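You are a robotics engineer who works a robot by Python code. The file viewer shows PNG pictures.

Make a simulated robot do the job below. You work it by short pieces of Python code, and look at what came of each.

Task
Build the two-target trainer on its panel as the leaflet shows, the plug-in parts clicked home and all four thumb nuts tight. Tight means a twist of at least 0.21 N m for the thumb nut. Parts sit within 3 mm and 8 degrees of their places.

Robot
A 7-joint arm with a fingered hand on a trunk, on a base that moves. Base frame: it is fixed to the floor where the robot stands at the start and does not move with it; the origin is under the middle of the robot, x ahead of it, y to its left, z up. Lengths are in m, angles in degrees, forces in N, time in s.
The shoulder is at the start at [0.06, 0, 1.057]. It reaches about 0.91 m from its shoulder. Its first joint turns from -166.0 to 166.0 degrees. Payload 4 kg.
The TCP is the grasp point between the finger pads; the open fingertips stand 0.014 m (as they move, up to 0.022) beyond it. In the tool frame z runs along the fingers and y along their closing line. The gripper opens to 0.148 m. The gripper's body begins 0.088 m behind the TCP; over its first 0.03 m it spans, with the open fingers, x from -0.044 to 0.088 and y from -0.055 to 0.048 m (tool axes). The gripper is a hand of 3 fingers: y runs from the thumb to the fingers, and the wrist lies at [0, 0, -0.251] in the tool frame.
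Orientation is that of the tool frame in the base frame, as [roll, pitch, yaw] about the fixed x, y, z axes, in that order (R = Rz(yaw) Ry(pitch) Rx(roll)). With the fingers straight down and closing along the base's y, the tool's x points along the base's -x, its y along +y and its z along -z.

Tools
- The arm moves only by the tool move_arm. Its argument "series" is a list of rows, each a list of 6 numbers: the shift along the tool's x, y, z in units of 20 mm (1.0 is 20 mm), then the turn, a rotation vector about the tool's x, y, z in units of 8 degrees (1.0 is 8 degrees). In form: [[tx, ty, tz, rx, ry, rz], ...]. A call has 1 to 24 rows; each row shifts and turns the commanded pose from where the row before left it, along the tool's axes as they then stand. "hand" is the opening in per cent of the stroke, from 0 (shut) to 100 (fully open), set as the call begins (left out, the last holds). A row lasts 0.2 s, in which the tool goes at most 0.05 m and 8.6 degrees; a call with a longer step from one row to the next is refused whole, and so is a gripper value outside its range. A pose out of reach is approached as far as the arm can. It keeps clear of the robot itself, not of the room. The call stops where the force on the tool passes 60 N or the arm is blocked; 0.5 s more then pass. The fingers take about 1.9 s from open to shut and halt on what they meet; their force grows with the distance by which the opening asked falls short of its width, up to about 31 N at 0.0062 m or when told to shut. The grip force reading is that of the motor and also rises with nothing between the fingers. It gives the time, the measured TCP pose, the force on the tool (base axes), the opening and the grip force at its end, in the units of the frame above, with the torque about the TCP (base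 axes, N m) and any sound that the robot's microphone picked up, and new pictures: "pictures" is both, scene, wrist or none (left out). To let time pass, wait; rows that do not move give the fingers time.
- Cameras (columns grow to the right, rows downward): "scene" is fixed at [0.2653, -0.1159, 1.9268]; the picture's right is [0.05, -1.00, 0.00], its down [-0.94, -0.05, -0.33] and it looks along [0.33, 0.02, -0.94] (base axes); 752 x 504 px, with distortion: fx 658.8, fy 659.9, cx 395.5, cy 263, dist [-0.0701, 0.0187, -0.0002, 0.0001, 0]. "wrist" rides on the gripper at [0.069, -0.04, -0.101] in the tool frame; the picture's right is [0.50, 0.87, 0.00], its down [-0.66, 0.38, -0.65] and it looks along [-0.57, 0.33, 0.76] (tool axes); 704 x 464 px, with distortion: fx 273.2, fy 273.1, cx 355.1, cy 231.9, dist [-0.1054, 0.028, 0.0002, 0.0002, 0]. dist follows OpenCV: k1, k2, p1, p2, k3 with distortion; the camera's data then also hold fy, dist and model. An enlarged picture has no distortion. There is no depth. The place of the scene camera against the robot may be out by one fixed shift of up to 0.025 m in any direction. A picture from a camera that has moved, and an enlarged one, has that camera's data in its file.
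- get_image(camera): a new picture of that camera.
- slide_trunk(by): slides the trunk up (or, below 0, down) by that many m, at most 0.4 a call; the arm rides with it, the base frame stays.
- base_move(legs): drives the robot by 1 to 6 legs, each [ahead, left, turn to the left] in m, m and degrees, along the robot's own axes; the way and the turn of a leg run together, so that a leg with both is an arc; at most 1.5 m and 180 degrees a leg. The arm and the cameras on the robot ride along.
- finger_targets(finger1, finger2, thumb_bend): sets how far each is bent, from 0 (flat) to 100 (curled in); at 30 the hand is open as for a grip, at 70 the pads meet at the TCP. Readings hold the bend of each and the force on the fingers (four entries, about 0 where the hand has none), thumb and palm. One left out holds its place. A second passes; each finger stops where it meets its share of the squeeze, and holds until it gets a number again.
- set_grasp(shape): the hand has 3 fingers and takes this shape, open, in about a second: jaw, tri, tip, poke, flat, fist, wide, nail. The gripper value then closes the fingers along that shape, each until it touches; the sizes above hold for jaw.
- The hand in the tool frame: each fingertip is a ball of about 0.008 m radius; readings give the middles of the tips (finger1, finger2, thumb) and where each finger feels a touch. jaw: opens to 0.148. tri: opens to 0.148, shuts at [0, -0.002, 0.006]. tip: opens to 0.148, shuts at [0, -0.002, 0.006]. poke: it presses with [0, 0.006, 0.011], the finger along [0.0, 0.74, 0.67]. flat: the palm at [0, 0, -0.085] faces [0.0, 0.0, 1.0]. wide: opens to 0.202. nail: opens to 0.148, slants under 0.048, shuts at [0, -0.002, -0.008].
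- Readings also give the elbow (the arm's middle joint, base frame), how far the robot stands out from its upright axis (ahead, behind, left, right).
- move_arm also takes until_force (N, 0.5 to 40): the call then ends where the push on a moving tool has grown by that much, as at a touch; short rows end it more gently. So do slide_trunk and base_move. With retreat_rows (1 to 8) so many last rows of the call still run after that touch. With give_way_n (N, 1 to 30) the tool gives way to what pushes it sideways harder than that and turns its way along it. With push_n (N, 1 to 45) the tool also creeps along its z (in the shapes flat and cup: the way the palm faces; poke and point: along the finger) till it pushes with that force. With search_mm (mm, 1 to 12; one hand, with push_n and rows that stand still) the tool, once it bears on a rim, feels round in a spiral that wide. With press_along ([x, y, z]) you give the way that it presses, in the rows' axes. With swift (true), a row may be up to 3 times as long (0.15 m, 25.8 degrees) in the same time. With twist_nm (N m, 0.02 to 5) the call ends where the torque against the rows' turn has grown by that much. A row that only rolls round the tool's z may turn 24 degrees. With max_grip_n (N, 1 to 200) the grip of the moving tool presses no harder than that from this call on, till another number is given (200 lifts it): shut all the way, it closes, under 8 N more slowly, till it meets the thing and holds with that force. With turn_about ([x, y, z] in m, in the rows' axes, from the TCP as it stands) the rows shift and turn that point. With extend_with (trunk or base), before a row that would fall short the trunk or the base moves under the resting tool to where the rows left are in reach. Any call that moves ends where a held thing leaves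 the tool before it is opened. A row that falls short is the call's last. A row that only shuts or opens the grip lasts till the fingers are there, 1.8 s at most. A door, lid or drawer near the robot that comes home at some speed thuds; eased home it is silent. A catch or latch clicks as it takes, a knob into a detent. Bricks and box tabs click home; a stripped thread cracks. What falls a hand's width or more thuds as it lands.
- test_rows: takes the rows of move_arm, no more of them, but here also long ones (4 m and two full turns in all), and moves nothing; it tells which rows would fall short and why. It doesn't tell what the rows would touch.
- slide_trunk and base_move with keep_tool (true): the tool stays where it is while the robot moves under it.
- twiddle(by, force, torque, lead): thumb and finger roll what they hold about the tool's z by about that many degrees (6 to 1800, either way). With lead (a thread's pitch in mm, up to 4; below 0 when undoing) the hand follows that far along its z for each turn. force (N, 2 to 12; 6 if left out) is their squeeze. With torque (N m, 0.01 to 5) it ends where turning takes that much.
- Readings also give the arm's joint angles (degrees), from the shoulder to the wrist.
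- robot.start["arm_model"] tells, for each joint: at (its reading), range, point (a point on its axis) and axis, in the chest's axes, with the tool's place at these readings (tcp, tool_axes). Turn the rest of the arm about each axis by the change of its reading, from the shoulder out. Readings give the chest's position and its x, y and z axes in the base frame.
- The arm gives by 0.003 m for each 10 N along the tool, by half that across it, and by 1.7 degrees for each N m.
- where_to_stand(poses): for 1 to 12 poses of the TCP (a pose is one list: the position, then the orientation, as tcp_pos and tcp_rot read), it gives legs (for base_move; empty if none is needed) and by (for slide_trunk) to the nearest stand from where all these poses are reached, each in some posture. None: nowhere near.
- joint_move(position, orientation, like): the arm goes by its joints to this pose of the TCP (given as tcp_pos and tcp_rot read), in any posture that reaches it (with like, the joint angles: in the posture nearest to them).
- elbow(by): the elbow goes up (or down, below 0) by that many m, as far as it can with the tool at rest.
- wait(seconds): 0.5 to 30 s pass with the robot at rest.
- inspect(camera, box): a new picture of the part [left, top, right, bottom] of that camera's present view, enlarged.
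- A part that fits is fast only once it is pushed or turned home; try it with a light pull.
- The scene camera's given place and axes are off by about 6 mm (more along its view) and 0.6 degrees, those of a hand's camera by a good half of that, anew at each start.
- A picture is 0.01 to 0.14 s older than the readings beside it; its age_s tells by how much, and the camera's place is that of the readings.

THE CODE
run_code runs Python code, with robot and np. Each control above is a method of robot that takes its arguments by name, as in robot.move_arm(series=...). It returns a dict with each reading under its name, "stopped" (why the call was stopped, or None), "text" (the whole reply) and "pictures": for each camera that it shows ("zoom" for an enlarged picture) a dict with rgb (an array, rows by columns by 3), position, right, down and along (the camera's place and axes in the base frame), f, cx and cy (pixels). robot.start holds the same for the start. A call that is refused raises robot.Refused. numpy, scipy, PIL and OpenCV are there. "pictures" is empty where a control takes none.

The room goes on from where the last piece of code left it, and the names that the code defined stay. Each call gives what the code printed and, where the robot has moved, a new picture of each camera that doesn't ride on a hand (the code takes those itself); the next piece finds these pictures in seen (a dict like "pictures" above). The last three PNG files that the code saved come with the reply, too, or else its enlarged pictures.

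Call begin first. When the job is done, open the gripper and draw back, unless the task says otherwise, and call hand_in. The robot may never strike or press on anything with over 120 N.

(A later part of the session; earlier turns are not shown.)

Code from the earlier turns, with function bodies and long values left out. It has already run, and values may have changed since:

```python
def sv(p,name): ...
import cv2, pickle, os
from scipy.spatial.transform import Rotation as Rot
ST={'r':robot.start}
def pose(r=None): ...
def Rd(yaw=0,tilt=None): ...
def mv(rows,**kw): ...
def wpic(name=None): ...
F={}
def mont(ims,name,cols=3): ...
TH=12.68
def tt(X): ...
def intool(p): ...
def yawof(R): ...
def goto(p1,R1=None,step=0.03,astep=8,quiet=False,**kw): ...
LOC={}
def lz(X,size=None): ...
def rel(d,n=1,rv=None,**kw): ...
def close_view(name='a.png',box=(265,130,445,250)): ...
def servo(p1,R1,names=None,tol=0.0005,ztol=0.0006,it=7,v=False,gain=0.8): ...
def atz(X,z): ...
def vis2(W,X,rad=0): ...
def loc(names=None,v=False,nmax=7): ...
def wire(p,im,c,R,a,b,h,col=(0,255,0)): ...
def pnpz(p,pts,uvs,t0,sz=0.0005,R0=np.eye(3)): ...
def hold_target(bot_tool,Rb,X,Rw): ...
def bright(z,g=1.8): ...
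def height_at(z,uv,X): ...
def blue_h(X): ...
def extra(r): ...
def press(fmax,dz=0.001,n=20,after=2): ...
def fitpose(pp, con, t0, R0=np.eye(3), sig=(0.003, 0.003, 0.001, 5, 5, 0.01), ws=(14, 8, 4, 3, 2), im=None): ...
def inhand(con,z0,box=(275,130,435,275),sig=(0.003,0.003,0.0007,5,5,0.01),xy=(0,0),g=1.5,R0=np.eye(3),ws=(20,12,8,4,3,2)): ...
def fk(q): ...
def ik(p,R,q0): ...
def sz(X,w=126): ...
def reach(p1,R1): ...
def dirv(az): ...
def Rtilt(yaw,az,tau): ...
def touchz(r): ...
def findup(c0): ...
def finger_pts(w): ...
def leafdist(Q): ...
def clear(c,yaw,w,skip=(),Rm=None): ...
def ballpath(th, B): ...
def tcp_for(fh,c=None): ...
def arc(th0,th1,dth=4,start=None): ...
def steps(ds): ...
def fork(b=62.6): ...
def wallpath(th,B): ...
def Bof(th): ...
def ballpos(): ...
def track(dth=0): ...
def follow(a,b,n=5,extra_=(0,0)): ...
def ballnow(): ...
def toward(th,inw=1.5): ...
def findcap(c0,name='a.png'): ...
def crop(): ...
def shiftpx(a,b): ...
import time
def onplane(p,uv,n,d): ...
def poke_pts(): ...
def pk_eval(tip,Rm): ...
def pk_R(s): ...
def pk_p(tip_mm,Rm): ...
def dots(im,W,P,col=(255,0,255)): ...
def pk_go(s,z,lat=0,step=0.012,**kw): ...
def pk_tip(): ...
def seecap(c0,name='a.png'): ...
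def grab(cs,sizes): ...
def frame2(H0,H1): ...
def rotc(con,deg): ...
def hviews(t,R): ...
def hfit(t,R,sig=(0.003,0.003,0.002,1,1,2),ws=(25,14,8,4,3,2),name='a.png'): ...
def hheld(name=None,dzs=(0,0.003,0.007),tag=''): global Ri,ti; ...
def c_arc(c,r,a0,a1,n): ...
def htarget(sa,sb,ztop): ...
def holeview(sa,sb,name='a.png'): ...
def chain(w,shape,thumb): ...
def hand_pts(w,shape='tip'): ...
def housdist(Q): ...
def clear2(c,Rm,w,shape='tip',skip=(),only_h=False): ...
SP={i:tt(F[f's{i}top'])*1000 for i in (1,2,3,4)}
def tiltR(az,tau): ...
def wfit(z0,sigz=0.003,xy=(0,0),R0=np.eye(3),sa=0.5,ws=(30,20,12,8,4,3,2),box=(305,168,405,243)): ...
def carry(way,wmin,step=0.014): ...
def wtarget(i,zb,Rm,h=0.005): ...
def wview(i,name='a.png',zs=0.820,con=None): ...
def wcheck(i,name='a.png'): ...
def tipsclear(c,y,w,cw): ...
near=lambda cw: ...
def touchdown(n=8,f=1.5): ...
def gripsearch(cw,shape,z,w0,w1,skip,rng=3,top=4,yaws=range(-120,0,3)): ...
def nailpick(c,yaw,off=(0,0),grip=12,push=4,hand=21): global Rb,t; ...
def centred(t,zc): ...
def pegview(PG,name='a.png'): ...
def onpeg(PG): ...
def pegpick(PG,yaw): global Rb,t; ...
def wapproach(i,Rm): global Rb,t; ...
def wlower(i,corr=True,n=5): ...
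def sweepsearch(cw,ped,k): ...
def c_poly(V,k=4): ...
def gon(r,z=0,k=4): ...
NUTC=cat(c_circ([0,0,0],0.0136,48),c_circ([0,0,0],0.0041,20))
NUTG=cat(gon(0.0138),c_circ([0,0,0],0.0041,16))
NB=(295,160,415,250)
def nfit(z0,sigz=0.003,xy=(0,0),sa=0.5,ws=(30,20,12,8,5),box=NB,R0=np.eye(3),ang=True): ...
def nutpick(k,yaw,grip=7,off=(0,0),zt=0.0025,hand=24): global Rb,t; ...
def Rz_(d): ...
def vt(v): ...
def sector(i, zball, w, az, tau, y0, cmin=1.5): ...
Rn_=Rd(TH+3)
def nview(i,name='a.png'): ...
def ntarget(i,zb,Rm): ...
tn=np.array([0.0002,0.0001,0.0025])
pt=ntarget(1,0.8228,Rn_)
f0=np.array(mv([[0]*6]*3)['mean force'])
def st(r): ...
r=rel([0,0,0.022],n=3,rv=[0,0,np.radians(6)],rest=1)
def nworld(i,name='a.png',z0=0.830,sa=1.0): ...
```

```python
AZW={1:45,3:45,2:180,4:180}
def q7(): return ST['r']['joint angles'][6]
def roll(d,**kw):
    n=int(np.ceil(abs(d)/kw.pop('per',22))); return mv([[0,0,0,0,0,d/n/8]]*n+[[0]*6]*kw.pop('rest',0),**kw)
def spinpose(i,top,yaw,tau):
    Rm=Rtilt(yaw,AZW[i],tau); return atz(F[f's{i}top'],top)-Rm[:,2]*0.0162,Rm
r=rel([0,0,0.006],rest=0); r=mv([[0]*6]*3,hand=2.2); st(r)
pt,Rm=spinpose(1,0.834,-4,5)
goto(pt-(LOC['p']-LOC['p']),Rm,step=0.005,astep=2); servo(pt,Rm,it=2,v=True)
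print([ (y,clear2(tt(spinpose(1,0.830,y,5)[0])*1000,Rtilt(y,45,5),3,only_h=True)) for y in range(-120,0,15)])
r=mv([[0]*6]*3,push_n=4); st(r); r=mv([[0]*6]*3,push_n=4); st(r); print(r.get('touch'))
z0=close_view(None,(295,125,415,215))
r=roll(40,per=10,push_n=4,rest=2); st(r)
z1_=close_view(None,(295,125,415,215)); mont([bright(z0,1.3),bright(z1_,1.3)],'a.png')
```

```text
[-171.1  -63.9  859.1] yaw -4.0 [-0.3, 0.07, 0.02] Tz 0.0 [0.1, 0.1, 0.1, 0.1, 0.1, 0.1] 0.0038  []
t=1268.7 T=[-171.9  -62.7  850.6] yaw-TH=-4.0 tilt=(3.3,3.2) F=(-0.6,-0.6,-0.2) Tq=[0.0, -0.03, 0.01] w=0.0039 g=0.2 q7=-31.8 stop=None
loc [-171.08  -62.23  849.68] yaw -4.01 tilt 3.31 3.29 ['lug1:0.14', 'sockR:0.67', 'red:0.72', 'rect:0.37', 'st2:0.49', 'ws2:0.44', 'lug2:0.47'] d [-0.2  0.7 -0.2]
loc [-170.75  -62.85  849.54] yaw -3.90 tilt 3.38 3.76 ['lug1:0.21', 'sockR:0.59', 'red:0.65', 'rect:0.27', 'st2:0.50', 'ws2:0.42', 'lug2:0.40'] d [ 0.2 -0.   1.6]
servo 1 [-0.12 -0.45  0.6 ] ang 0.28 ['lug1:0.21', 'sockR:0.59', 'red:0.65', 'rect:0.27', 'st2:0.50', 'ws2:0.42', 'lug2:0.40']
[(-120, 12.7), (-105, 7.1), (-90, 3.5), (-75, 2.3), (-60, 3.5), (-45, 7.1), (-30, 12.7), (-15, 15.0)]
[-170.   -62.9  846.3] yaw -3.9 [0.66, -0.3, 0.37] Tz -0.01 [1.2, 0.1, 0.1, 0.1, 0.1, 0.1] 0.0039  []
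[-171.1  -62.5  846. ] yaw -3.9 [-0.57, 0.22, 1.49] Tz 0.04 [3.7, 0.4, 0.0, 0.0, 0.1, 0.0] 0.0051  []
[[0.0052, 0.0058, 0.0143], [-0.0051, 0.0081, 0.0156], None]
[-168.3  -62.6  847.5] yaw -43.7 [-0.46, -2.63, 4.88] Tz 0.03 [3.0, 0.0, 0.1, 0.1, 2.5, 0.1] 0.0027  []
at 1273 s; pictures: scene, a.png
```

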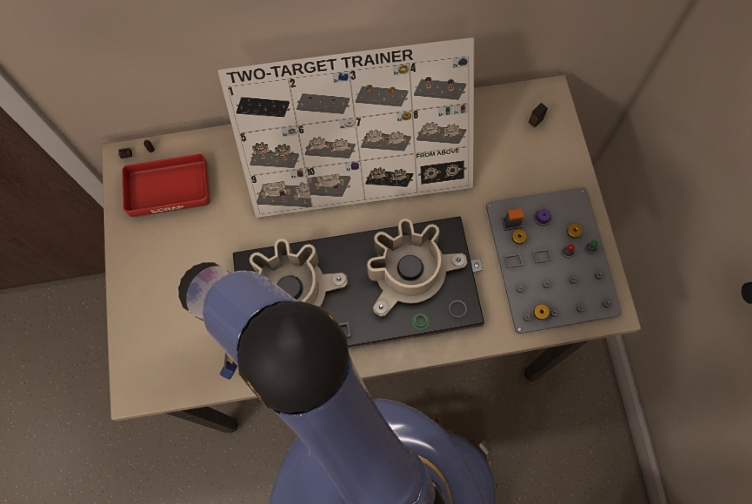

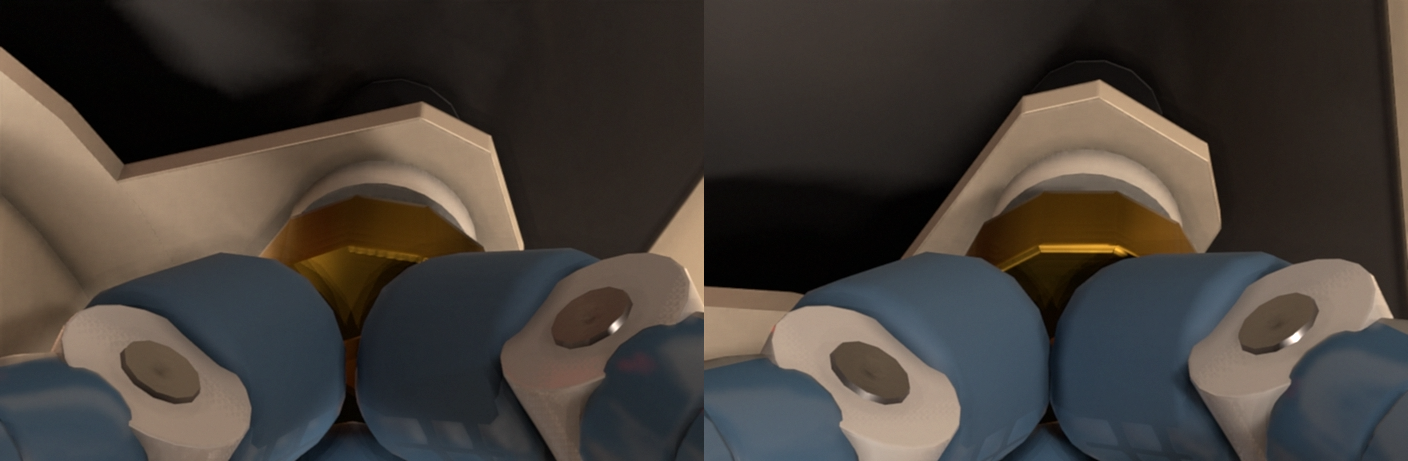

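```python
ims=[bright(close_view(None,(315,135,395,195)),1.5)]
for k in range(5):
    r=roll(10,per=5,push_n=4,rest=1); st(r); ims.append(bright(close_view(None,(315,135,395,195)),1.5))
mont([cv2.resize(i,None,fx=0.7,fy=0.7,interpolation=cv2.INTER_AREA) for i in ims],'a.png',3)
```

```text
[-168.5  -62.7  847.6] yaw -54.0 [-1.8, -1.4, 3.0] Tz -0.02 [2.8, 0.0, 0.0, 0.0, 0.6, 0.0] 0.0034  []
[-169.5  -63.5  846.4] yaw -63.7 [-1.2, -1.4, 7.2] Tz 0.0 [3.9, 0.0, 0.0, 0.0, 2.7, 0.0] 0.0017  []
[-168.9  -62.2  846.9] yaw -74.1 [-0.7, 0.4, 2.4] Tz 0.03 [3.2, 0.0, 0.0, 0.0, 0.0, 0.1] 0.0058  []
[-171.3  -62.2  846.8] yaw -84.0 [-0.2, 1.0, 6.0] Tz 0.02 [5.0, 0.1, 0.0, 0.0, 0.6, 0.1] 0.0022  []
[-168.8  -62.8  846.6] yaw -94.0 [-1.2, -0.1, 1.8] Tz 0.03 [0.0, 0.0, 0.0, 0.1, 2.5, 0.1] 0.005  []
at 1278 s; pictures: scene, a.png
```

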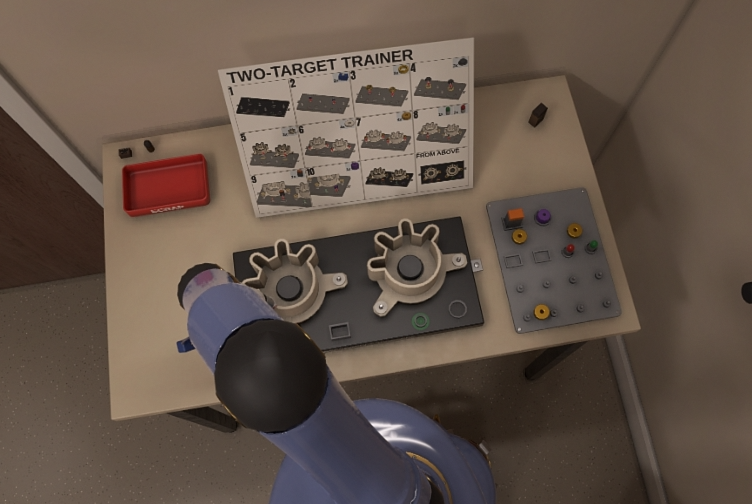

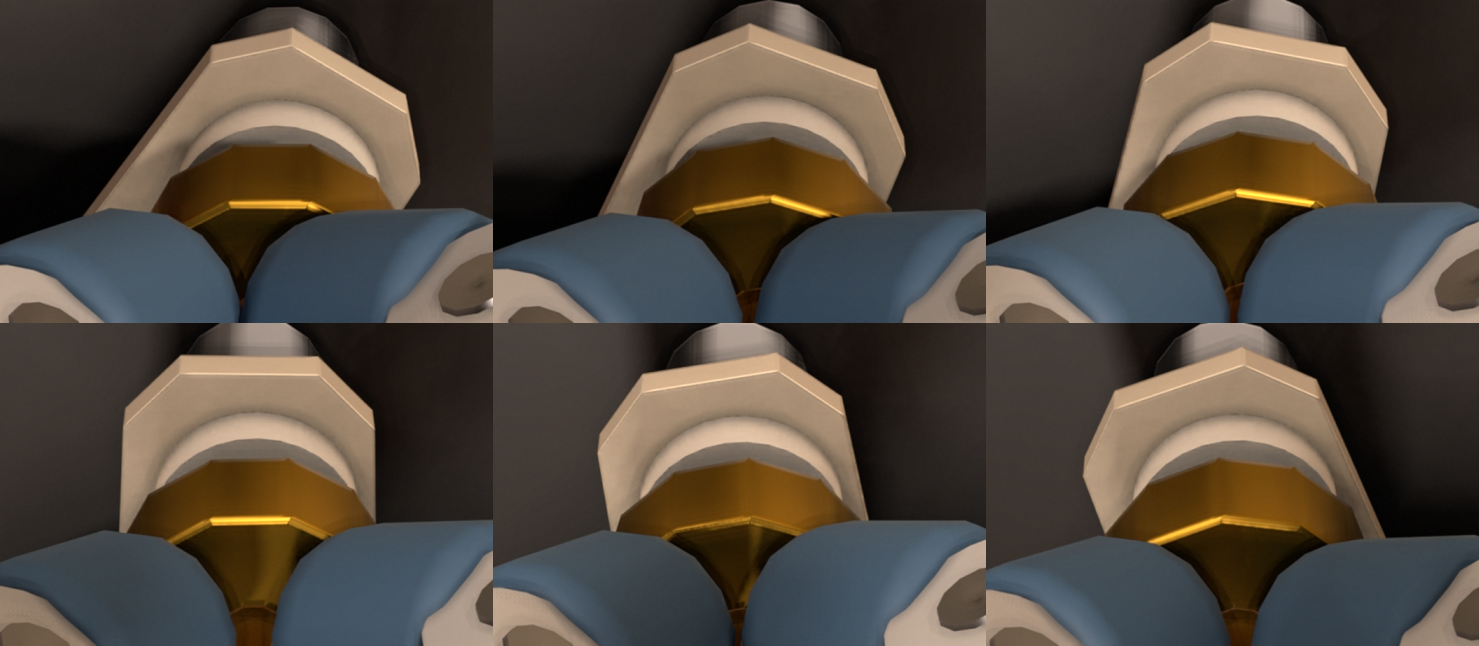

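```python
rel([0,0,0.015],n=3)
def nutpose(i,top,az,tau,y0,d,drop=3.0):
    Rm=Rz_(d)@Rtilt(y0,az,tau); return atz(F[f's{i}top'],(top-drop)/1000)-0.006*Rm[:,2],Rm
def plan(i,top,taus=(6,9),drop=3.0,cmin=1.8,copen=0.8,y0=None,azs=None):
    y0={1:-4,3:-4,2:-10,4:-10}[i] if y0 is None else y0; best=None
    for tau in taus:
        for az in (azs or range(AZW[i]-150,AZW[i]+61,15)):
            ok=[]
            for d in range(-32,33,2):
                p,Rm=nutpose(i,top,az,tau,y0,d,drop); c=tt(p)*1000
                ok.append(clear2(c,Rm,22.5,only_h=True)>=cmin and clear2(c,Rm,31,only_h=True)>=copen)
            s=None
            for k,o in enumerate(ok+[False]):
                if o and s is None: s=k
                if not o and s is not None:
                    cand=((k-s-1)*2-0.2*tau,az,tau,y0,-32+2*(k-1),-32+2*s)
                    if best is None or cand>best: best=cand
                    s=None
    return best[1:] if best else None
for i in (1,2,3,4):
    for top in (830,828,825.6): print(i,top,plan(i,top),plan(i,top,taus=(12,),drop=2.5))
```

```text
1 830 (90, 9, -4, 14, -32) (75, 12, -4, 18, -32)
1 828 (105, 9, -4, 12, -32) (75, 12, -4, 18, -32)
1 825.6 (90, 9, -4, 12, -18) (90, 12, -4, 14, -32)
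2 830 (60, 9, -10, 8, -6) (60, 12, -10, 14, -6)
2 828 (60, 9, -10, 6, -6) (60, 12, -10, 10, -4)
2 825.6 (60, 9, -10, 4, -4) (75, 12, -10, 4, -8)
3 830 (90, 9, -4, 14, -32) (75, 12, -4, 18, -32)
3 828 (90, 9, -4, 14, -32) (75, 12, -4, 18, -32)
3 825.6 (105, 9, -4, 12, -22) (90, 12, -4, 16, -32)
4 830 (135, 9, -10, 32, -12) (150, 12, -10, 32, -16)
4 828 (120, 9, -10, 32, -12) (150, 12, -10, 32, -16)
4 825.6 (120, 9, -10, 18, -12) (135, 12, -10, 32, -14)
at 1279 s; pictures: scene
```

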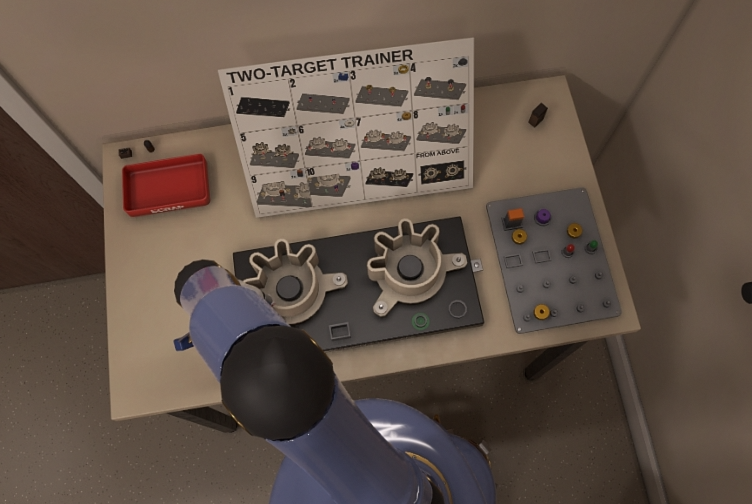

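```python
ds=list(range(-72,26,6)); print(ds)
for top in (830,825.6):
    for az,tau in [(90,9),(90,11),(105,11),(75,12),(120,12)]:
        print(top,az,tau,[int(round(min(clear2(tt(nutpose(1,top,az,tau,-4,d)[0])*1000,nutpose(1,top,az,tau,-4,d)[1],w,only_h=True) for w in (22.5,31)))) for d in ds])
print(ST['r']['joint angles'])
```

```text
[-72, -66, -60, -54, -48, -42, -36, -30, -24, -18, -12, -6, 0, 6, 12, 18, 24]
830 90 9 [-12, -12, -10, -8, -6, -3, 1, 1, 1, 2, 4, 7, 10, 7, 3, -2, -5]
830 90 11 [-11, -10, -9, -7, -5, -2, 2, 2, 2, 3, 5, 8, 11, 8, 4, -1, -5]
830 105 11 [-10, -10, -9, -7, -5, -2, 1, 3, 3, 4, 5, 8, 11, 7, 2, -2, -6]
830 75 12 [-11, -10, -9, -7, -4, -1, 1, 1, 2, 3, 6, 9, 12, 9, 5, 1, -2]
830 120 12 [-10, -10, -9, -7, -5, -3, 0, 4, 4, 4, 5, 7, 10, 6, 1, -4, -9]
825.6 90 9 [-13, -13, -11, -9, -6, -3, 0, 0, 0, 1, 3, 6, 10, 7, 2, -3, -7]
825.6 90 11 [-12, -12, -10, -8, -5, -2, 1, 1, 1, 2, 5, 8, 11, 8, 3, -2, -6]
825.6 105 11 [-11, -11, -10, -8, -6, -3, 0, 2, 2, 3, 4, 7, 10, 7, 2, -4, -8]
825.6 75 12 [-13, -12, -10, -8, -5, -1, 0, 0, 1, 2, 5, 8, 12, 9, 4, 0, -4]
825.6 120 12 [-10, -10, -9, -8, -6, -4, 0, 3, 3, 3, 4, 6, 9, 6, 0, -5, -10]
[-33.7, 21.5, -0.3, 124.0, -8.6, 33.7, 44.2]
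at 1279 s; pictures: none, as the robot has not moved
```

```python
NS={}
def rows_about(R0,p0,axis_pt,deg,dz,n,extra_shift=np.zeros(3),extra_rv=np.zeros(3)):
    rows=[];R=R0.copy();p=p0.copy()
    for k in range(1,n+1):
        Q=Rz_(deg*k/n); Rk=Rot.from_rotvec(extra_rv*k/n).as_matrix()@Q@R0; pk=axis_pt+Q@(p0-axis_pt)+np.array([0,0,dz*k/n])+extra_shift*k/n
        rows.append((R.T@(pk-p)/0.02).tolist()+(Rot.from_matrix(R.T@Rk).as_rotvec(degrees=True)/8).tolist()); R=Rk;p=pk
    return rows
def npose(d): return nutpose(NS['i'],NS['top'],NS['az'],NS['tau'],NS['y0'],d,NS.get('drop',3.0))
def cur_d():
    R=pose()[1]@npose(0)[1].T; return np.degrees(np.arctan2(R[1,0]-R[0,1],R[0,0]+R[1,1]))
def back(hand=21,gain=0.5,d=None):
    d=NS['d0'] if d is None else d
    dc=cur_d(); pc,Rc=npose(dc); p,R=pose(); e=(pc-(p+NS['off']))*gain; rv=Rot.from_matrix(Rc@R.T).as_rotvec()*gain
    n=int(np.ceil(abs(d-dc)/8.2))+0 or 1
    r=mv([[0]*6]+rows_about(Rc,pc,F[f"s{NS['i']}top"],d-dc,0,n,e,rv),hand=hand); return r
def turn(grip=5,tw=0.09,deg=None,per=8,rest=2):
    dc=cur_d(); pc,Rc=npose(dc); deg=(NS['d1']-dc) if deg is None else deg; n=int(np.ceil(abs(deg)/per))
    r0=mv([[0]*6],hand=0,max_grip_n=grip)
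    r=mv(rows_about(Rc,pc,F[f"s{NS['i']}top"],deg,deg/360*0.001,n)+[[0]*6]*rest,twist_nm=tw); return r,dc-cur_d()
def enter():
    pt,Rm=npose(NS['mid']); mv([[0]*6]*2,hand=21)
    goto(pt+[0,0,0.028],Rm,quiet=True,astep=6); loc(); rel(pt+[0,0,0.012]-LOC['p'],n=3,rest=1); servo(pt+[0,0,0.012],Rm,it=2)
    r=rel([0,0,-0.012],n=4,rest=1,until_force=3); servo(pt,Rm,it=2); st(ST['r'])
    NS['off']=np.array([0.0003,0.0003,-0.0008])*0+(LOC['p']-pose()[0])*0.6+np.array([0,0,-0.0003]); print('off',NS['off'])
def nang(name=None):
    z=intool(close_view(None,NB)); p,R=pose(); pc,Rc=npose(cur_d()); t0=Rc.T@(atz(F[f"s{NS['i']}top"],NS['top']/1000)-pc); R0=Rc.T
    t1,Rq,q=fitpose(z,NUTC,t0,R0,sig=(0.002,0.002,0.002,0.3,0.3,0.01),ws=(30,20,12,8,5)); best=None
    for a in range(0,30,6):
        o=fitpose(z,NUTG,t1,Rq@Rz_(a),sig=(0.0008,0.0008,0.001,0.3,0.3,3),ws=(6,4,3,2))
        if best is None or o[2]>best[2]: best=o
    t2,R2,q=best; Rw=R@R2; ang=np.degrees(np.arctan2(Rw[1,0],Rw[0,0]))%30
    if name: im=bright(z,1.2).copy(); dots(im,z,NUTG[0]@R2.T+t2); sv(im,name)
    return ang,vt(R@(t2-t0))*1000,q
NS.update(i=1,top=830.2,az=105,tau=11,y0=-4,d0=9,d1=-30,mid=0)
goto(atz(F['s1top'],0.868),Rd(TH-4),quiet=True)
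enter(); print(nang('a.png'))
r=back(); st(r); print(nang())
r,dd=turn(deg=-12); st(r); print(dd,nang('b.png'))
r=back(); st(r); print(nang())
r,dd=turn(); st(r); print(dd,nang()); wpic('w.png')
```

```text
servo 1 [ 0.05 -0.38  0.4 ] ang 0.21 ['sockR:0.69', 'lug1:0.29', 'red:0.74', 'st2:0.55', 'ws2:0.43', 'lug2:0.49']
servo 1 [-0.27 -0.38  0.03] ang 0.33 ['sockR:0.65', 'ws1:0.20', 'red:0.71', 'st2:0.40', 'ws2:0.28', 'lug2:0.38']
[-168.6  -62.6  833.4] yaw -4.3 [-0.3, 0.1, -1.1] Tz -0.03 [0.0, 0.1, 0.0, 0.0, 0.0, 0.0] 0.0316  []
off [-0.0004  0.0003 -0.0005]
(np.float64(12.82496839723143), array([-0.2015, -0.517 , -0.6804]), np.float64(0.796875))
[-171.1  -62.5  834.5] yaw 4.6 [0.3, -0.5, -0.6] Tz 0.0 [0.0, 0.1, 0.0, 0.0, 0.0, 0.0] 0.0316  []
(np.float64(15.113489065340994), array([ 0.1796,  0.1205, -1.4241]), np.float64(0.828125))
[-171.1  -62.4  834.2] yaw -7.5 [0.7, 0.88, 0.78] Tz 0.0 [2.9, 3.5, 0.0, 0.0, 2.9, 0.0] 0.0251  []
12.08203906041286 (np.float64(4.520558179071086), array([-0.1837,  0.1283, -1.3902]), np.float64(0.859375))
[-168.3  -63.8  834.1] yaw 4.6 [0.6, 0.4, -0.3] Tz 0.03 [0.0, 0.0, 0.1, 0.0, 0.1, 0.1] 0.0302  []
(np.float64(5.9975398000916265), array([-1.1225,  0.2965, -1.3225]), np.float64(0.8125))
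[-170.3  -65.1  833. ] yaw -34.4 [-0.46, 0.85, 0.6] Tz 0.03 [3.4, 3.5, 0.0, 0.0, 2.5, 0.0] 0.0234  []
39.03603900448114 (np.float64(27.571695197424965), array([-0.5723, -0.555 ,  0.2499]), np.float64(0.8125))
at 1295 s; pictures: scene, a.png, b.png, w.png
```

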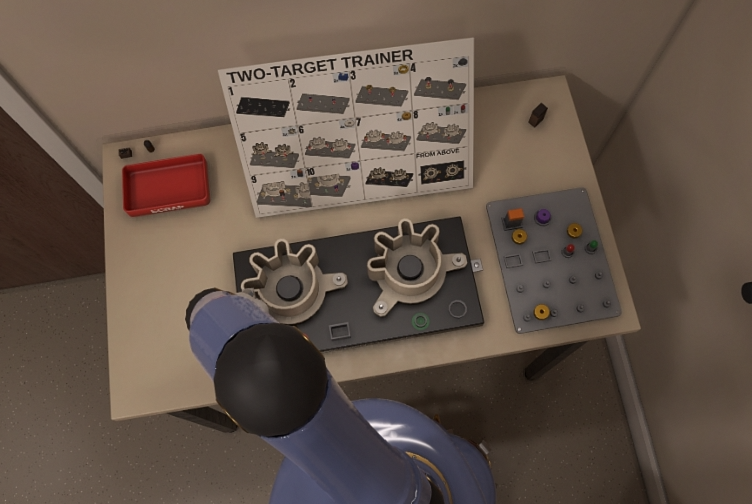

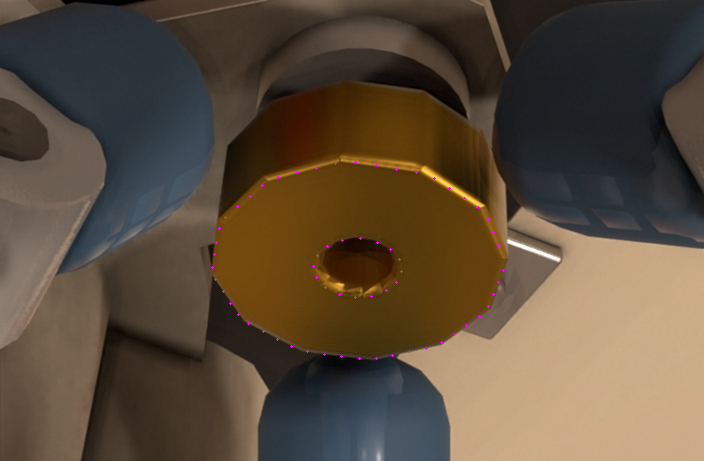

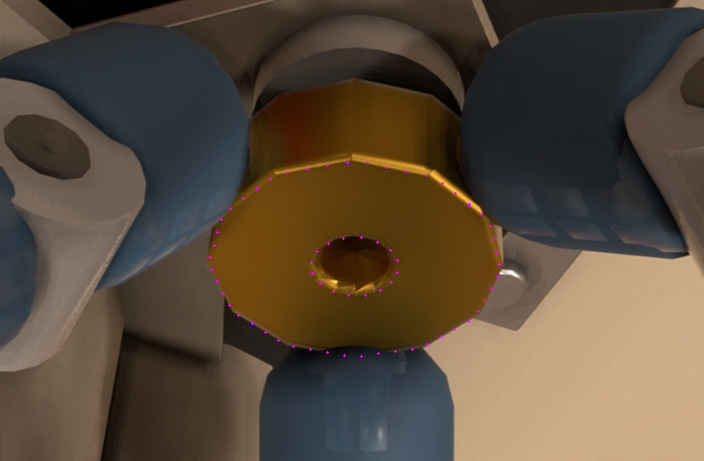

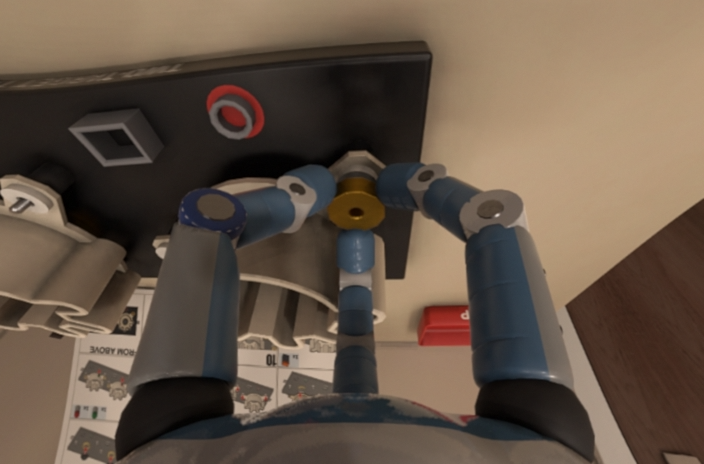

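```python
def strokes(n,grip=5,tw=0.09,pitch=1.0,v=True):
    for k in range(n):
        r=back()
        if r['stopped']: print('back stopped',r['stopped'][:70])
        if max(r['finger forces'])>1.0: print('touch while open',r['finger forces'])
        r,dd=turn(grip,tw); NS['tot']=NS.get('tot',0)+dd; NS['top']=max(825.6,NS['top']-pitch*dd/360)
        if v: print(k,round(dd),np.round(tt(r['tcp_pos'])*1000,1),r.get('mean force'),r['torque'][2],r['finger forces'][0::4]+r['finger forces'][1:2],r['width'],extra(r))
        if r['stopped']: return r
    return r
def height(name='a.png'):
    back(d=NS['mid']); return nworld(NS['i'],name,z0=NS['top']/1000)
t_=time.time(); NS['tot']=51
height(None)
r=strokes(9); print(NS['tot'],NS['top'],time.time()-t_)
height()
```

```text
nut 1 [  0.37  -0.24 829.36] z on axis 829.02 tilt [0.8 0.3] ang 29.7 0.84
0 39 [-170.7  -64.4  833.3] [-1.23, 1.15, -0.02] 0.03 [3.5, 3.2, 3.3] 0.0215 []
1 39 [-169.9  -64.1  833.6] [-1.9, 0.64, 1.9] 0.04 [5.1, 4.6, 4.2] 0.0231 []
2 39 [-170.3  -64.1  833.9] [-2.66, 0.44, 0.2] 0.04 [5.0, 4.4, 4.1] 0.023 []
3 40 [-166.9  -63.   832.4] [-2.55, -2.41, 0.19] 0.06 [5.6, 4.9, 3.5] 0.0224 []
4 39 [-168.5  -61.6  833.7] [-3.19, -1.55, -0.36] 0.03 [5.7, 4.9, 3.7] 0.0214 []
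5 39 [-166.9  -62.6  834.6] [-2.75, 0.71, 0.23] 0.05 [6.2, 4.5, 4.6] 0.0222 []
6 39 [-168.6  -63.1  833.2] [-0.41, -0.65, 0.16] 0.08 [3.4, 3.5, 2.9] 0.0234 []
7 39 [-168.5  -63.1  832.8] [-0.86, -0.63, -0.28] 0.03 [4.8, 5.6, 4.1] 0.0227 []
8 39 [-170.1  -63.1  831.7] [-0.8, -1.24, -0.05] 0.0 [4.3, 5.3, 4.2] 0.0234 []
403.2912905442771 829.2214130818215 48.80812454223633
nut 1 [  0.05   0.22 827.88] z on axis 828.05 tilt [0.5 1.3] ang 29.1 0.78
at 1344 s; pictures: scene, a.png
```

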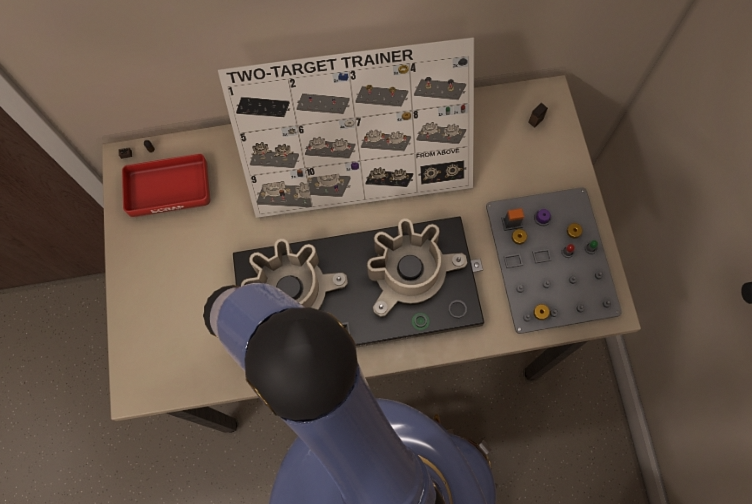

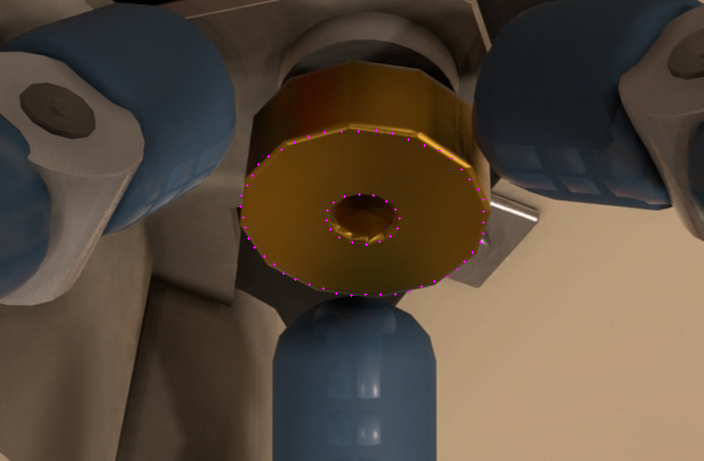

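```python
r=strokes(18); print(NS['tot'],NS['top'])
height()
```

```text
0 38 [-170.8  -62.9  832.7] [0.08, 0.2, 0.06] 0.01 [3.2, 3.7, 3.2] 0.0251 []
1 39 [-169.2  -62.9  833.1] [-1.43, -0.35, 0.56] 0.02 [4.4, 3.7, 3.2] 0.0244 []
2 39 [-169.8  -63.1  830.6] [-0.01, 0.93, 0.0] 0.04 [4.2, 2.8, 3.1] 0.0229 []
3 39 [-168.8  -62.5  832.9] [-0.6, -0.25, -0.12] 0.05 [4.6, 3.8, 4.2] 0.0233 []
4 39 [-168.7  -63.   831.7] [-0.48, 1.45, 0.4] 0.05 [4.7, 3.8, 4.4] 0.0248 []
5 39 [-169.4  -62.7  831.7] [-0.97, 0.2, -0.11] 0.01 [4.0, 3.5, 4.0] 0.0219 []
6 40 [-169.4  -63.5  831.7] [-1.12, 0.73, 0.23] 0.04 [4.3, 4.0, 3.8] 0.0239 []
7 39 [-169.3  -62.6  832.3] [-0.55, -0.16, -1.83] 0.0 [4.1, 4.3, 3.8] 0.023 []
8 40 [-170.2  -61.6  832.2] [-2.97, 0.16, -0.05] 0.03 [5.3, 5.2, 3.7] 0.0227 []
9 39 [-169.9  -63.3  832.3] [0.55, 1.24, 0.33] 0.05 [3.9, 3.9, 3.9] 0.0223 []
10 39 [-168.6  -63.6  831.3] [-1.64, 1.27, -0.22] 0.02 [4.7, 3.7, 3.6] 0.0242 []
11 39 [-168.9  -62.9  831.6] [-2.74, 1.05, 0.15] 0.01 [5.4, 3.5, 3.3] 0.0239 []
12 39 [-169.4  -62.4  833.3] [0.11, -2.7, 0.31] 0.03 [3.4, 5.7, 3.4] 0.0241 []
13 40 [-169.6  -62.5  830.7] [-1.37, -2.41, 0.15] 0.03 [5.1, 5.1, 3.7] 0.0235 []
14 39 [-169.7  -64.8  830.8] [-0.95, 0.99, 0.25] 0.05 [4.4, 4.1, 3.8] 0.0213 []
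15 39 [-169.2  -62.4  831.7] [-0.87, 0.5, 0.17] 0.03 [3.1, 2.2, 2.3] 0.0253 []
16 39 [-169.5  -62.8  831. ] [-1.08, -0.49, 0.5] 0.03 [3.6, 3.0, 2.7] 0.024 []
17 40 [-169.7  -62.2  831.2] [0.06, -0.85, 0.45] 0.05 [3.4, 4.5, 4.0] 0.0241 []
1107.0115058105025 827.2666347060821
nut 1 [  0.15  -0.16 827.02] z on axis 826.83 tilt [-0.1  0.5] ang 19.1 0.78
at 1434 s; pictures: scene, a.png
```

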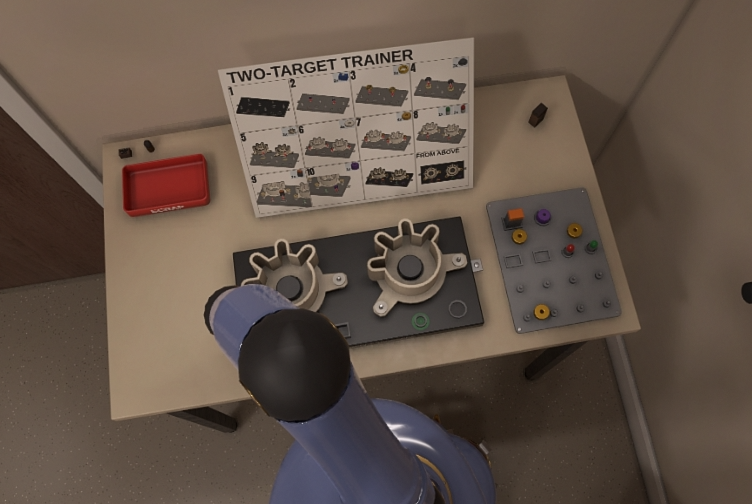

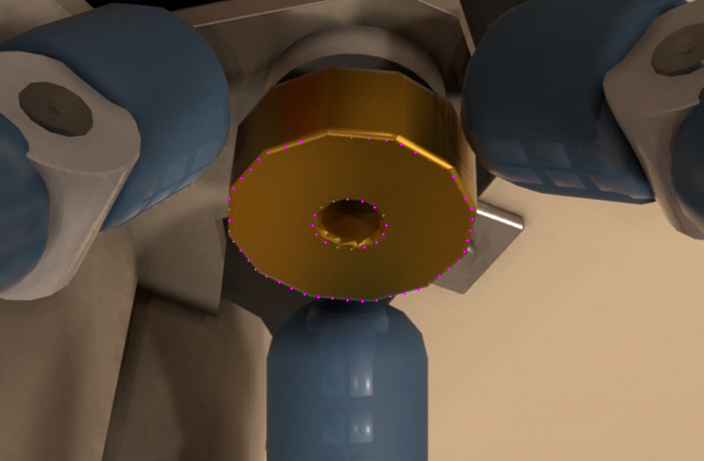

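```python
r=strokes(24); print(NS['tot'],NS['top']); print(r['text'][-400:]); close_view('a.png',NB)
```

```text
0 40 [-168.4  -62.3  831.3] [-0.98, -0.02, -0.17] 0.05 [4.3, 3.7, 3.4] 0.0249 []
1 40 [-170.2  -61.5  831.4] [-2.19, -0.16, 0.29] -0.01 [4.8, 4.4, 3.5] 0.0234 []
2 39 [-169.1  -63.5  830.9] [-0.69, 2.01, 0.11] 0.02 [5.0, 3.5, 4.7] 0.0245 []
3 39 [-170.9  -62.2  829.9] [-0.04, -1.08, -0.23] 0.05 [3.1, 4.4, 3.5] 0.0266 []
4 39 [-170.   -65.5  830.2] [-3.8, -0.43, -1.82] -0.01 [5.4, 3.8, 3.0] 0.0241 []
5 39 [-169.   -61.4  829.3] [-3.33, 0.49, 0.72] 0.07 [7.7, 3.9, 3.9] 0.0218 []
6 39 [-167.9  -62.8  829.8] [0.1, 0.72, 1.12] -0.02 [4.0, 2.5, 4.4] 0.0227 []
7 39 [-170.3  -62.8  828.9] [-2.41, 1.16, -0.15] 0.04 [5.4, 3.3, 3.5] 0.0231 []
8 39 [-167.5  -62.9  830.7] [-1.72, -0.3, 0.21] 0.02 [3.6, 3.4, 2.6] 0.0238 []
9 39 [-169.4  -62.9  830.6] [-1.86, 1.27, 0.71] 0.05 [3.9, 3.4, 3.0] 0.0253 []
10 38 [-169.3  -63.2  830.6] [-0.59, 0.8, -0.19] 0.03 [3.4, 2.5, 2.7] 0.0246 []
11 39 [-169.3  -62.6  830.1] [-2.06, 1.32, -2.29] 0.06 [4.8, 4.1, 4.1] 0.0237 []
12 39 [-170.   -63.1  829. ] [-0.51, 0.0, 0.08] 0.07 [5.0, 4.2, 4.4] 0.0219 []
13 33 [-169.4  -62.6  827.7] None 0.12 [6.3, 4.3, 5.7] 0.0223 ['stopped in row 5: the torque grew by the amount asked; the commanded pose is now the measured one']
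1648.256561597742 825.7631762177843
 about the tool's z of: [260.0, -210.0]
trunk travel left (down, up): [-0.491, 0.099]
robot x, y, heading: [0.1606, -0.1502, 12.3]
stands out: [0.438, 0.346, 0.32, 0.309]
chest position: [0.161, -0.1516, 1.0559]
chest axes: [[0.9769, 0.2136, 0.0001], [-0.2136, 0.9769, -0.0004], [-0.0002, 0.0003, 1.0]]
stopped in row 5: the torque grew by the amount asked; the commanded pose is now the measured one
at 1505 s; pictures: scene, a.png
```

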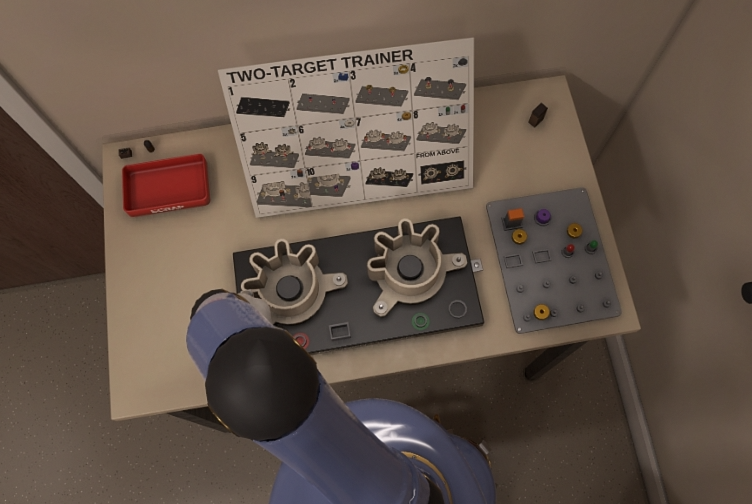

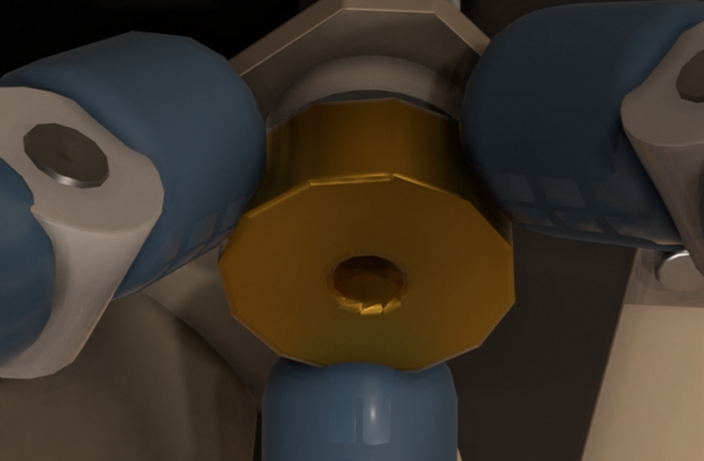

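```python
print(r['text'][:900])
def tz(n=4):
    v=[];f=[]
    for k in range(n):
        r=mv([[0]*6]); v.append(r['torque']); f.append(r['force'])
    T_=np.mean(v,0); F_=np.mean(f,0); d=pose()[0]*0+npose(cur_d())[0]-F[f"s{NS['i']}top"]
    return T_[2]+d[0]*F_[1]-d[1]*F_[0],np.round(F_,1),r
def tighten(target=0.28,grip=18,d0=None,d1=None,step=2.0):
    back(d=d0); z0,_,_=tz(6); a0=nang()[0]
    r=mv([[0]*6]*2,hand=0,max_grip_n=grip); T0,F0,r=tz(); print('zero %.3f gripped %.3f'%(z0,T0),F0,r['gripper_force'],r['finger forces'],'ang %.1f'%a0)
    d1=NS['d1'] if d1 is None else d1; Tm=0
    while cur_d()-step>d1-0.6:
        pc,Rc=npose(cur_d()); s=step if Tm<target-0.05 else step/2
        r=mv(rows_about(Rc,pc,F[f"s{NS['i']}top"],-s,0,1),twist_nm=0.15); ex=extra(r)
        Tm,F_,r=tz(4 if Tm>0.15 else 2); Tm-=z0
        print('d %.1f T %.3f'%(cur_d(),Tm),F_,r['gripper_force'],r['finger forces'],'ang %.1f'%nang()[0],ex+extra(r))
        if Tm>target:
            Tm=(tz(6)[0]-z0); print('confirm %.3f'%Tm)
            if Tm>target-0.015: break
    return Tm
tighten(d0=7,d1=-16); close_view('a.png',NB)
```

```text
t: 1504.6
tcp_pos: [0.4967, 0.1147, 0.8277]
tcp_rot: [176.5, 10.2, 163.9]
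force: [-1.8, 1.4, -0.7]
torque: [0.05, 0.01, 0.12]
width: 0.0223
gripper_force: 4.7
shape: tip
bend: [63.0, 64.0, 64.0]
finger forces: [6.3, 5.7, 0.1, 0.1, 4.3, 0.0]
fingertips: [[0.018, 0.0102, 0.0065], [-0.0175, 0.011, 0.006], [0.0005, -0.0182, 0.0064]]
touch: [[0.0138, 0.0074, 0.0069], [-0.0124, 0.0068, 0.0051], [0.0005, -0.0118, 0.0065]]
joint angles: [-37.8, 23.4, -3.0, 131.0, -19.9, 18.9, -8.4]
elbow: [0.3272, -0.0117, 1.3514]
joints allow a turn about the tool's z of: [260.0, -210.0]
trunk travel left (down, up): [-0.491, 0.099]
robot x, y, heading: [0.1606, -0.1502, 12.3]
stands out: [0.438, 0.346, 0.32, 0.309]
chest position: [0.161, -0.1516, 1.0559]
chest axes: [[0.9769, 0.2136, 0.0001], [-0.2136, 0.9769, -0.0004], [-0.0002, 0.0003, 1.0]]
stopped in row 5: the torque grew by the amount asked; the command
zero 0.002 gripped 0.050 [ 0.4  0.5 -0.2] 17.4 [16.2, 15.7, 0.1, 0.0, 15.2, 0.1] ang 6.5
d 5.6 T 0.061 [-0.5  1.4 -0.4] 18.3 [17.3, 16.2, 0.0, 0.0, 15.1, 0.0] ang 4.9 []
d 3.6 T 0.106 [ 0.4  2.2 -0.2] 17.9 [16.7, 16.9, 0.0, 0.0, 14.5, 0.0] ang 4.8 []
d 1.6 T 0.096 [-1.6  1.7 -0.1] 18.7 [17.0, 16.6, 0.0, 0.0, 13.8, 0.0] ang 6.5 []
d -0.4 T 0.112 [-0.9  0.2  0.2] 17.7 [16.6, 16.3, 0.0, 0.0, 14.6, 0.1] ang 28.9 []
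d -2.3 T 0.108 [-1.   0.  -0.4] 18.3 [16.7, 16.1, 0.0, 0.1, 14.9, 0.0] ang 28.9 []
d -4.4 T 0.130 [-1.   2.2  0.2] 17.8 [17.3, 17.6, 0.1, 0.1, 13.1, 0.1] ang 27.5 []
d -6.6 T 0.105 [-2.4  1.8  0.2] 17.9 [18.3, 16.5, 0.1, 0.1, 13.1, 0.0] ang 23.0 []
d -8.2 T 0.137 [-1.2  0.3 -0.2] 17.9 [17.8, 16.8, 0.1, 0.1, 14.7, 0.0] ang 22.7 []
d -10.2 T 0.147 [-1.   0.8 -0.4] 18.4 [17.3, 16.6, 0.0, 0.1, 15.1, 0.0] ang 22.4 []
d -12.3 T 0.117 [-3.8 -0.4  0. ] 18.1 [18.6, 15.5, 0.0, 0.0, 15.2, 0.1] ang 17.5 []
d -14.2 T 0.163 [-2.1 -0.2  0.5] 18.1 [17.8, 15.2, 0.0, 0.1, 14.3, 0.0] ang 20.2 []
d -16.5 T 0.146 [-4.1 -1.1  0. ] 18.2 [19.6, 15.7, 0.0, 0.0, 15.1, 0.0] ang 17.3 []
at 1526 s; pictures: scene, a.png
```

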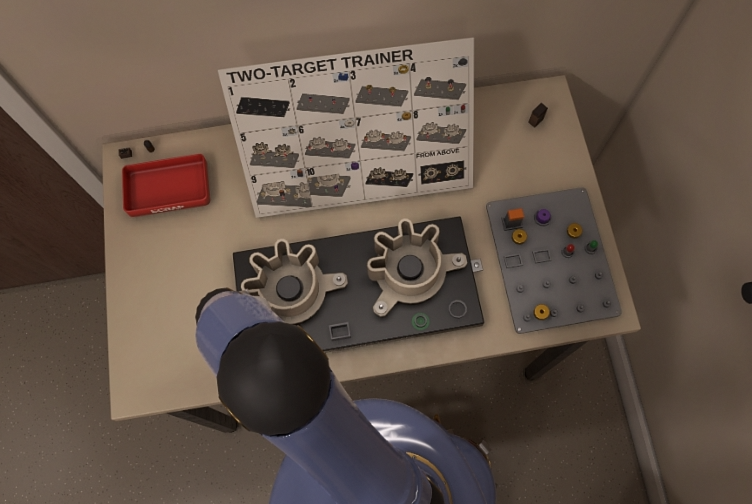

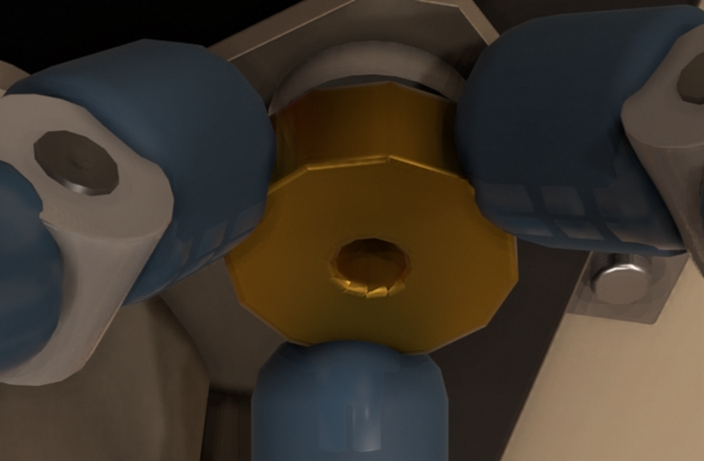

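```python
for k in range(4):
    Tm=tighten(d0=7,d1=-17,step=4.0)
    if Tm>0.265: break
close_view('a.png',NB)
```

```text
zero -0.003 gripped -0.013 [ 0.3  0.2 -0.2] 12.3 [12.8, 12.0, 0.0, 0.0, 11.0, 0.0] ang 16.6
d 2.6 T -0.001 [-0.7 -0.6 -0.2] 14.0 [12.3, 11.2, 0.0, 0.0, 11.5, 0.0] ang 19.3 []
d -1.1 T 0.039 [ 1.  -0.1  0.5] 18.1 [16.3, 15.7, 0.1, 0.1, 14.7, 0.1] ang 16.5 []
d -5.0 T 0.128 [-0.2  0.  -0.4] 18.2 [16.0, 15.8, 0.0, 0.0, 14.7, 0.1] ang 15.6 []
d -9.0 T 0.170 [-0.6  2.9 -0.1] 18.2 [16.7, 16.7, 0.0, 0.0, 14.3, 0.1] ang 12.5 []
d -12.7 T 0.160 [-0.7  0.7  0.1] 18.3 [15.8, 15.2, 0.0, 0.0, 15.2, 0.0] ang 24.6 []
d -16.8 T 0.188 [-0.5  0.3 -0.2] 18.0 [16.1, 15.4, 0.0, 0.0, 16.2, 0.0] ang 25.0 []
zero 0.010 gripped 0.019 [ 1.3 -0.6  0.4] 13.0 [10.4, 10.7, 0.0, 0.0, 11.0, 0.0] ang 7.7
d 2.8 T 0.056 [ 0.7 -0.6  0.2] 18.1 [16.5, 14.2, 0.0, 0.0, 13.5, 0.0] ang 8.9 []
d -1.2 T 0.157 [ 4.5 -4.6  0.8] 18.2 [17.0, 14.9, 0.0, 0.0, 16.6, 0.0] ang 6.9 []
d -5.2 T 0.190 [ 1.3 -6.   0.4] 17.5 [18.1, 14.1, 0.0, 0.0, 16.9, 0.0] ang 2.6 []
d -9.0 T 0.203 [ 1.1 -6.4  0.4] 18.3 [18.2, 15.3, 0.0, 0.0, 16.3, 0.0] ang 28.3 []
d -12.9 T 0.194 [ 1.2 -5.5 -0.3] 17.7 [18.3, 15.5, 0.0, 0.1, 15.8, 0.1] ang 24.9 []
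d -16.9 T 0.211 [ 2.8 -4.4  1.3] 17.5 [18.4, 16.6, 0.1, 0.2, 14.7, 0.0] ang 21.6 []
zero -0.005 gripped -0.023 [ 2.2 -0.2  0.4] 18.2 [14.4, 15.5, 0.0, 0.0, 15.8, 0.1] ang 23.2
d 2.7 T 0.037 [3.8 0.4 0.4] 18.1 [15.3, 15.3, 0.0, 0.0, 16.2, 0.1] ang 23.7 []
d -1.2 T 0.108 [ 4.4 -1.1  1.2] 18.1 [14.8, 16.1, 0.0, 0.0, 16.6, 0.0] ang 22.4 []
d -5.2 T 0.202 [ 3.8 -0.4 -0.1] 17.6 [14.5, 17.2, 0.0, 0.1, 16.7, 0.0] ang 24.0 []
d -9.0 T 0.224 [0.8 1.  1. ] 18.5 [15.4, 17.4, 0.1, 0.0, 15.8, 0.0] ang 16.3 []
d -12.9 T 0.235 [ 0.7 -0.1  0. ] 17.9 [14.9, 16.6, 0.0, 0.1, 15.6, 0.0] ang 27.9 []
d -15.1 T 0.265 [0.1 2.1 0.8] 18.3 [16.6, 17.5, 0.0, 0.0, 15.2, 0.1] ang 4.2 []
at 1579 s; pictures: scene, a.png
```

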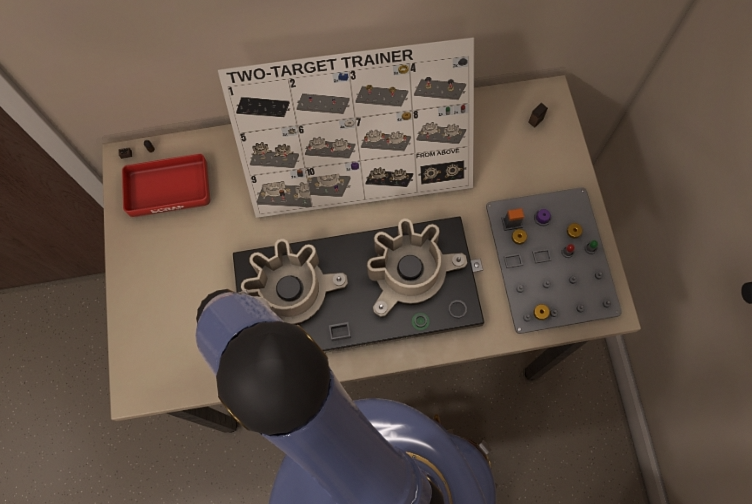

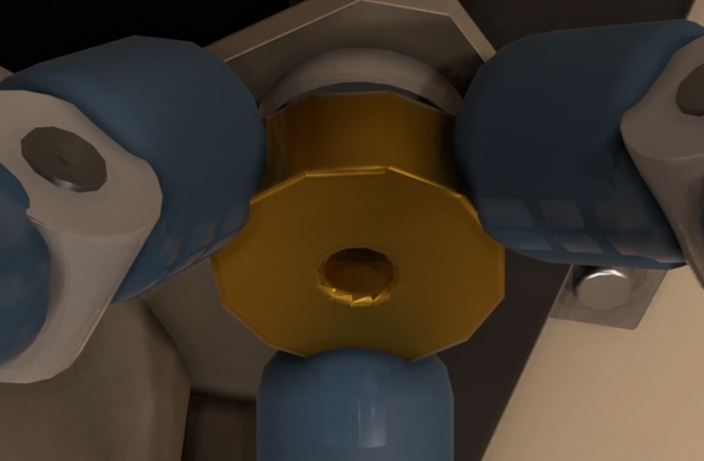

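```python
Tm=tighten(target=0.295,d0=7,d1=-17,step=3.5,grip=20)
def leave():
    back(d=NS['mid']); r=rel([0,0,0.03],n=4,rest=1); nworld(NS['i'],z0=0.825); rel([0,0,0.025],n=2)
leave()
```

```text
zero -0.021 gripped 0.026 [ 2.1  0.5 -0.3] 19.7 [15.3, 14.6, 0.0, 0.0, 14.3, 0.1] ang 13.9
d 3.1 T 0.082 [3.2 0.6 0.2] 19.7 [16.1, 16.4, 0.1, 0.1, 16.4, 0.0] ang 13.5 []
d -0.3 T 0.047 [ 2.3 -0.2 -0.4] 20.2 [15.5, 16.8, 0.0, 0.1, 15.6, 0.1] ang 11.2 []
d -3.8 T 0.082 [2.  0.  0.2] 19.7 [15.5, 16.7, 0.1, 0.0, 16.3, 0.0] ang 13.2 []
d -7.1 T 0.172 [ 1.6 -0.4  0.3] 20.1 [15.2, 17.0, 0.0, 0.0, 16.4, 0.1] ang 14.8 []
d -10.5 T 0.221 [ 0.9 -0.2  1. ] 20.1 [15.4, 18.2, 0.1, 0.0, 17.1, 0.0] ang 13.6 []
d -14.1 T 0.254 [ 2.2 -0.6  1.7] 19.7 [15.9, 18.5, 0.0, 0.0, 17.1, 0.0] ang 23.2 []
d -15.7 T 0.289 [2.8 0.3 1.6] 19.5 [15.1, 19.0, 0.0, 0.0, 16.8, 0.0] ang 0.6 []
nut 1 [  0.29  -0.6  826.26] z on axis 825.46 tilt [ 0.6 -1. ] ang 13.0 0.72
at 1599 s; pictures: scene, a.png
```

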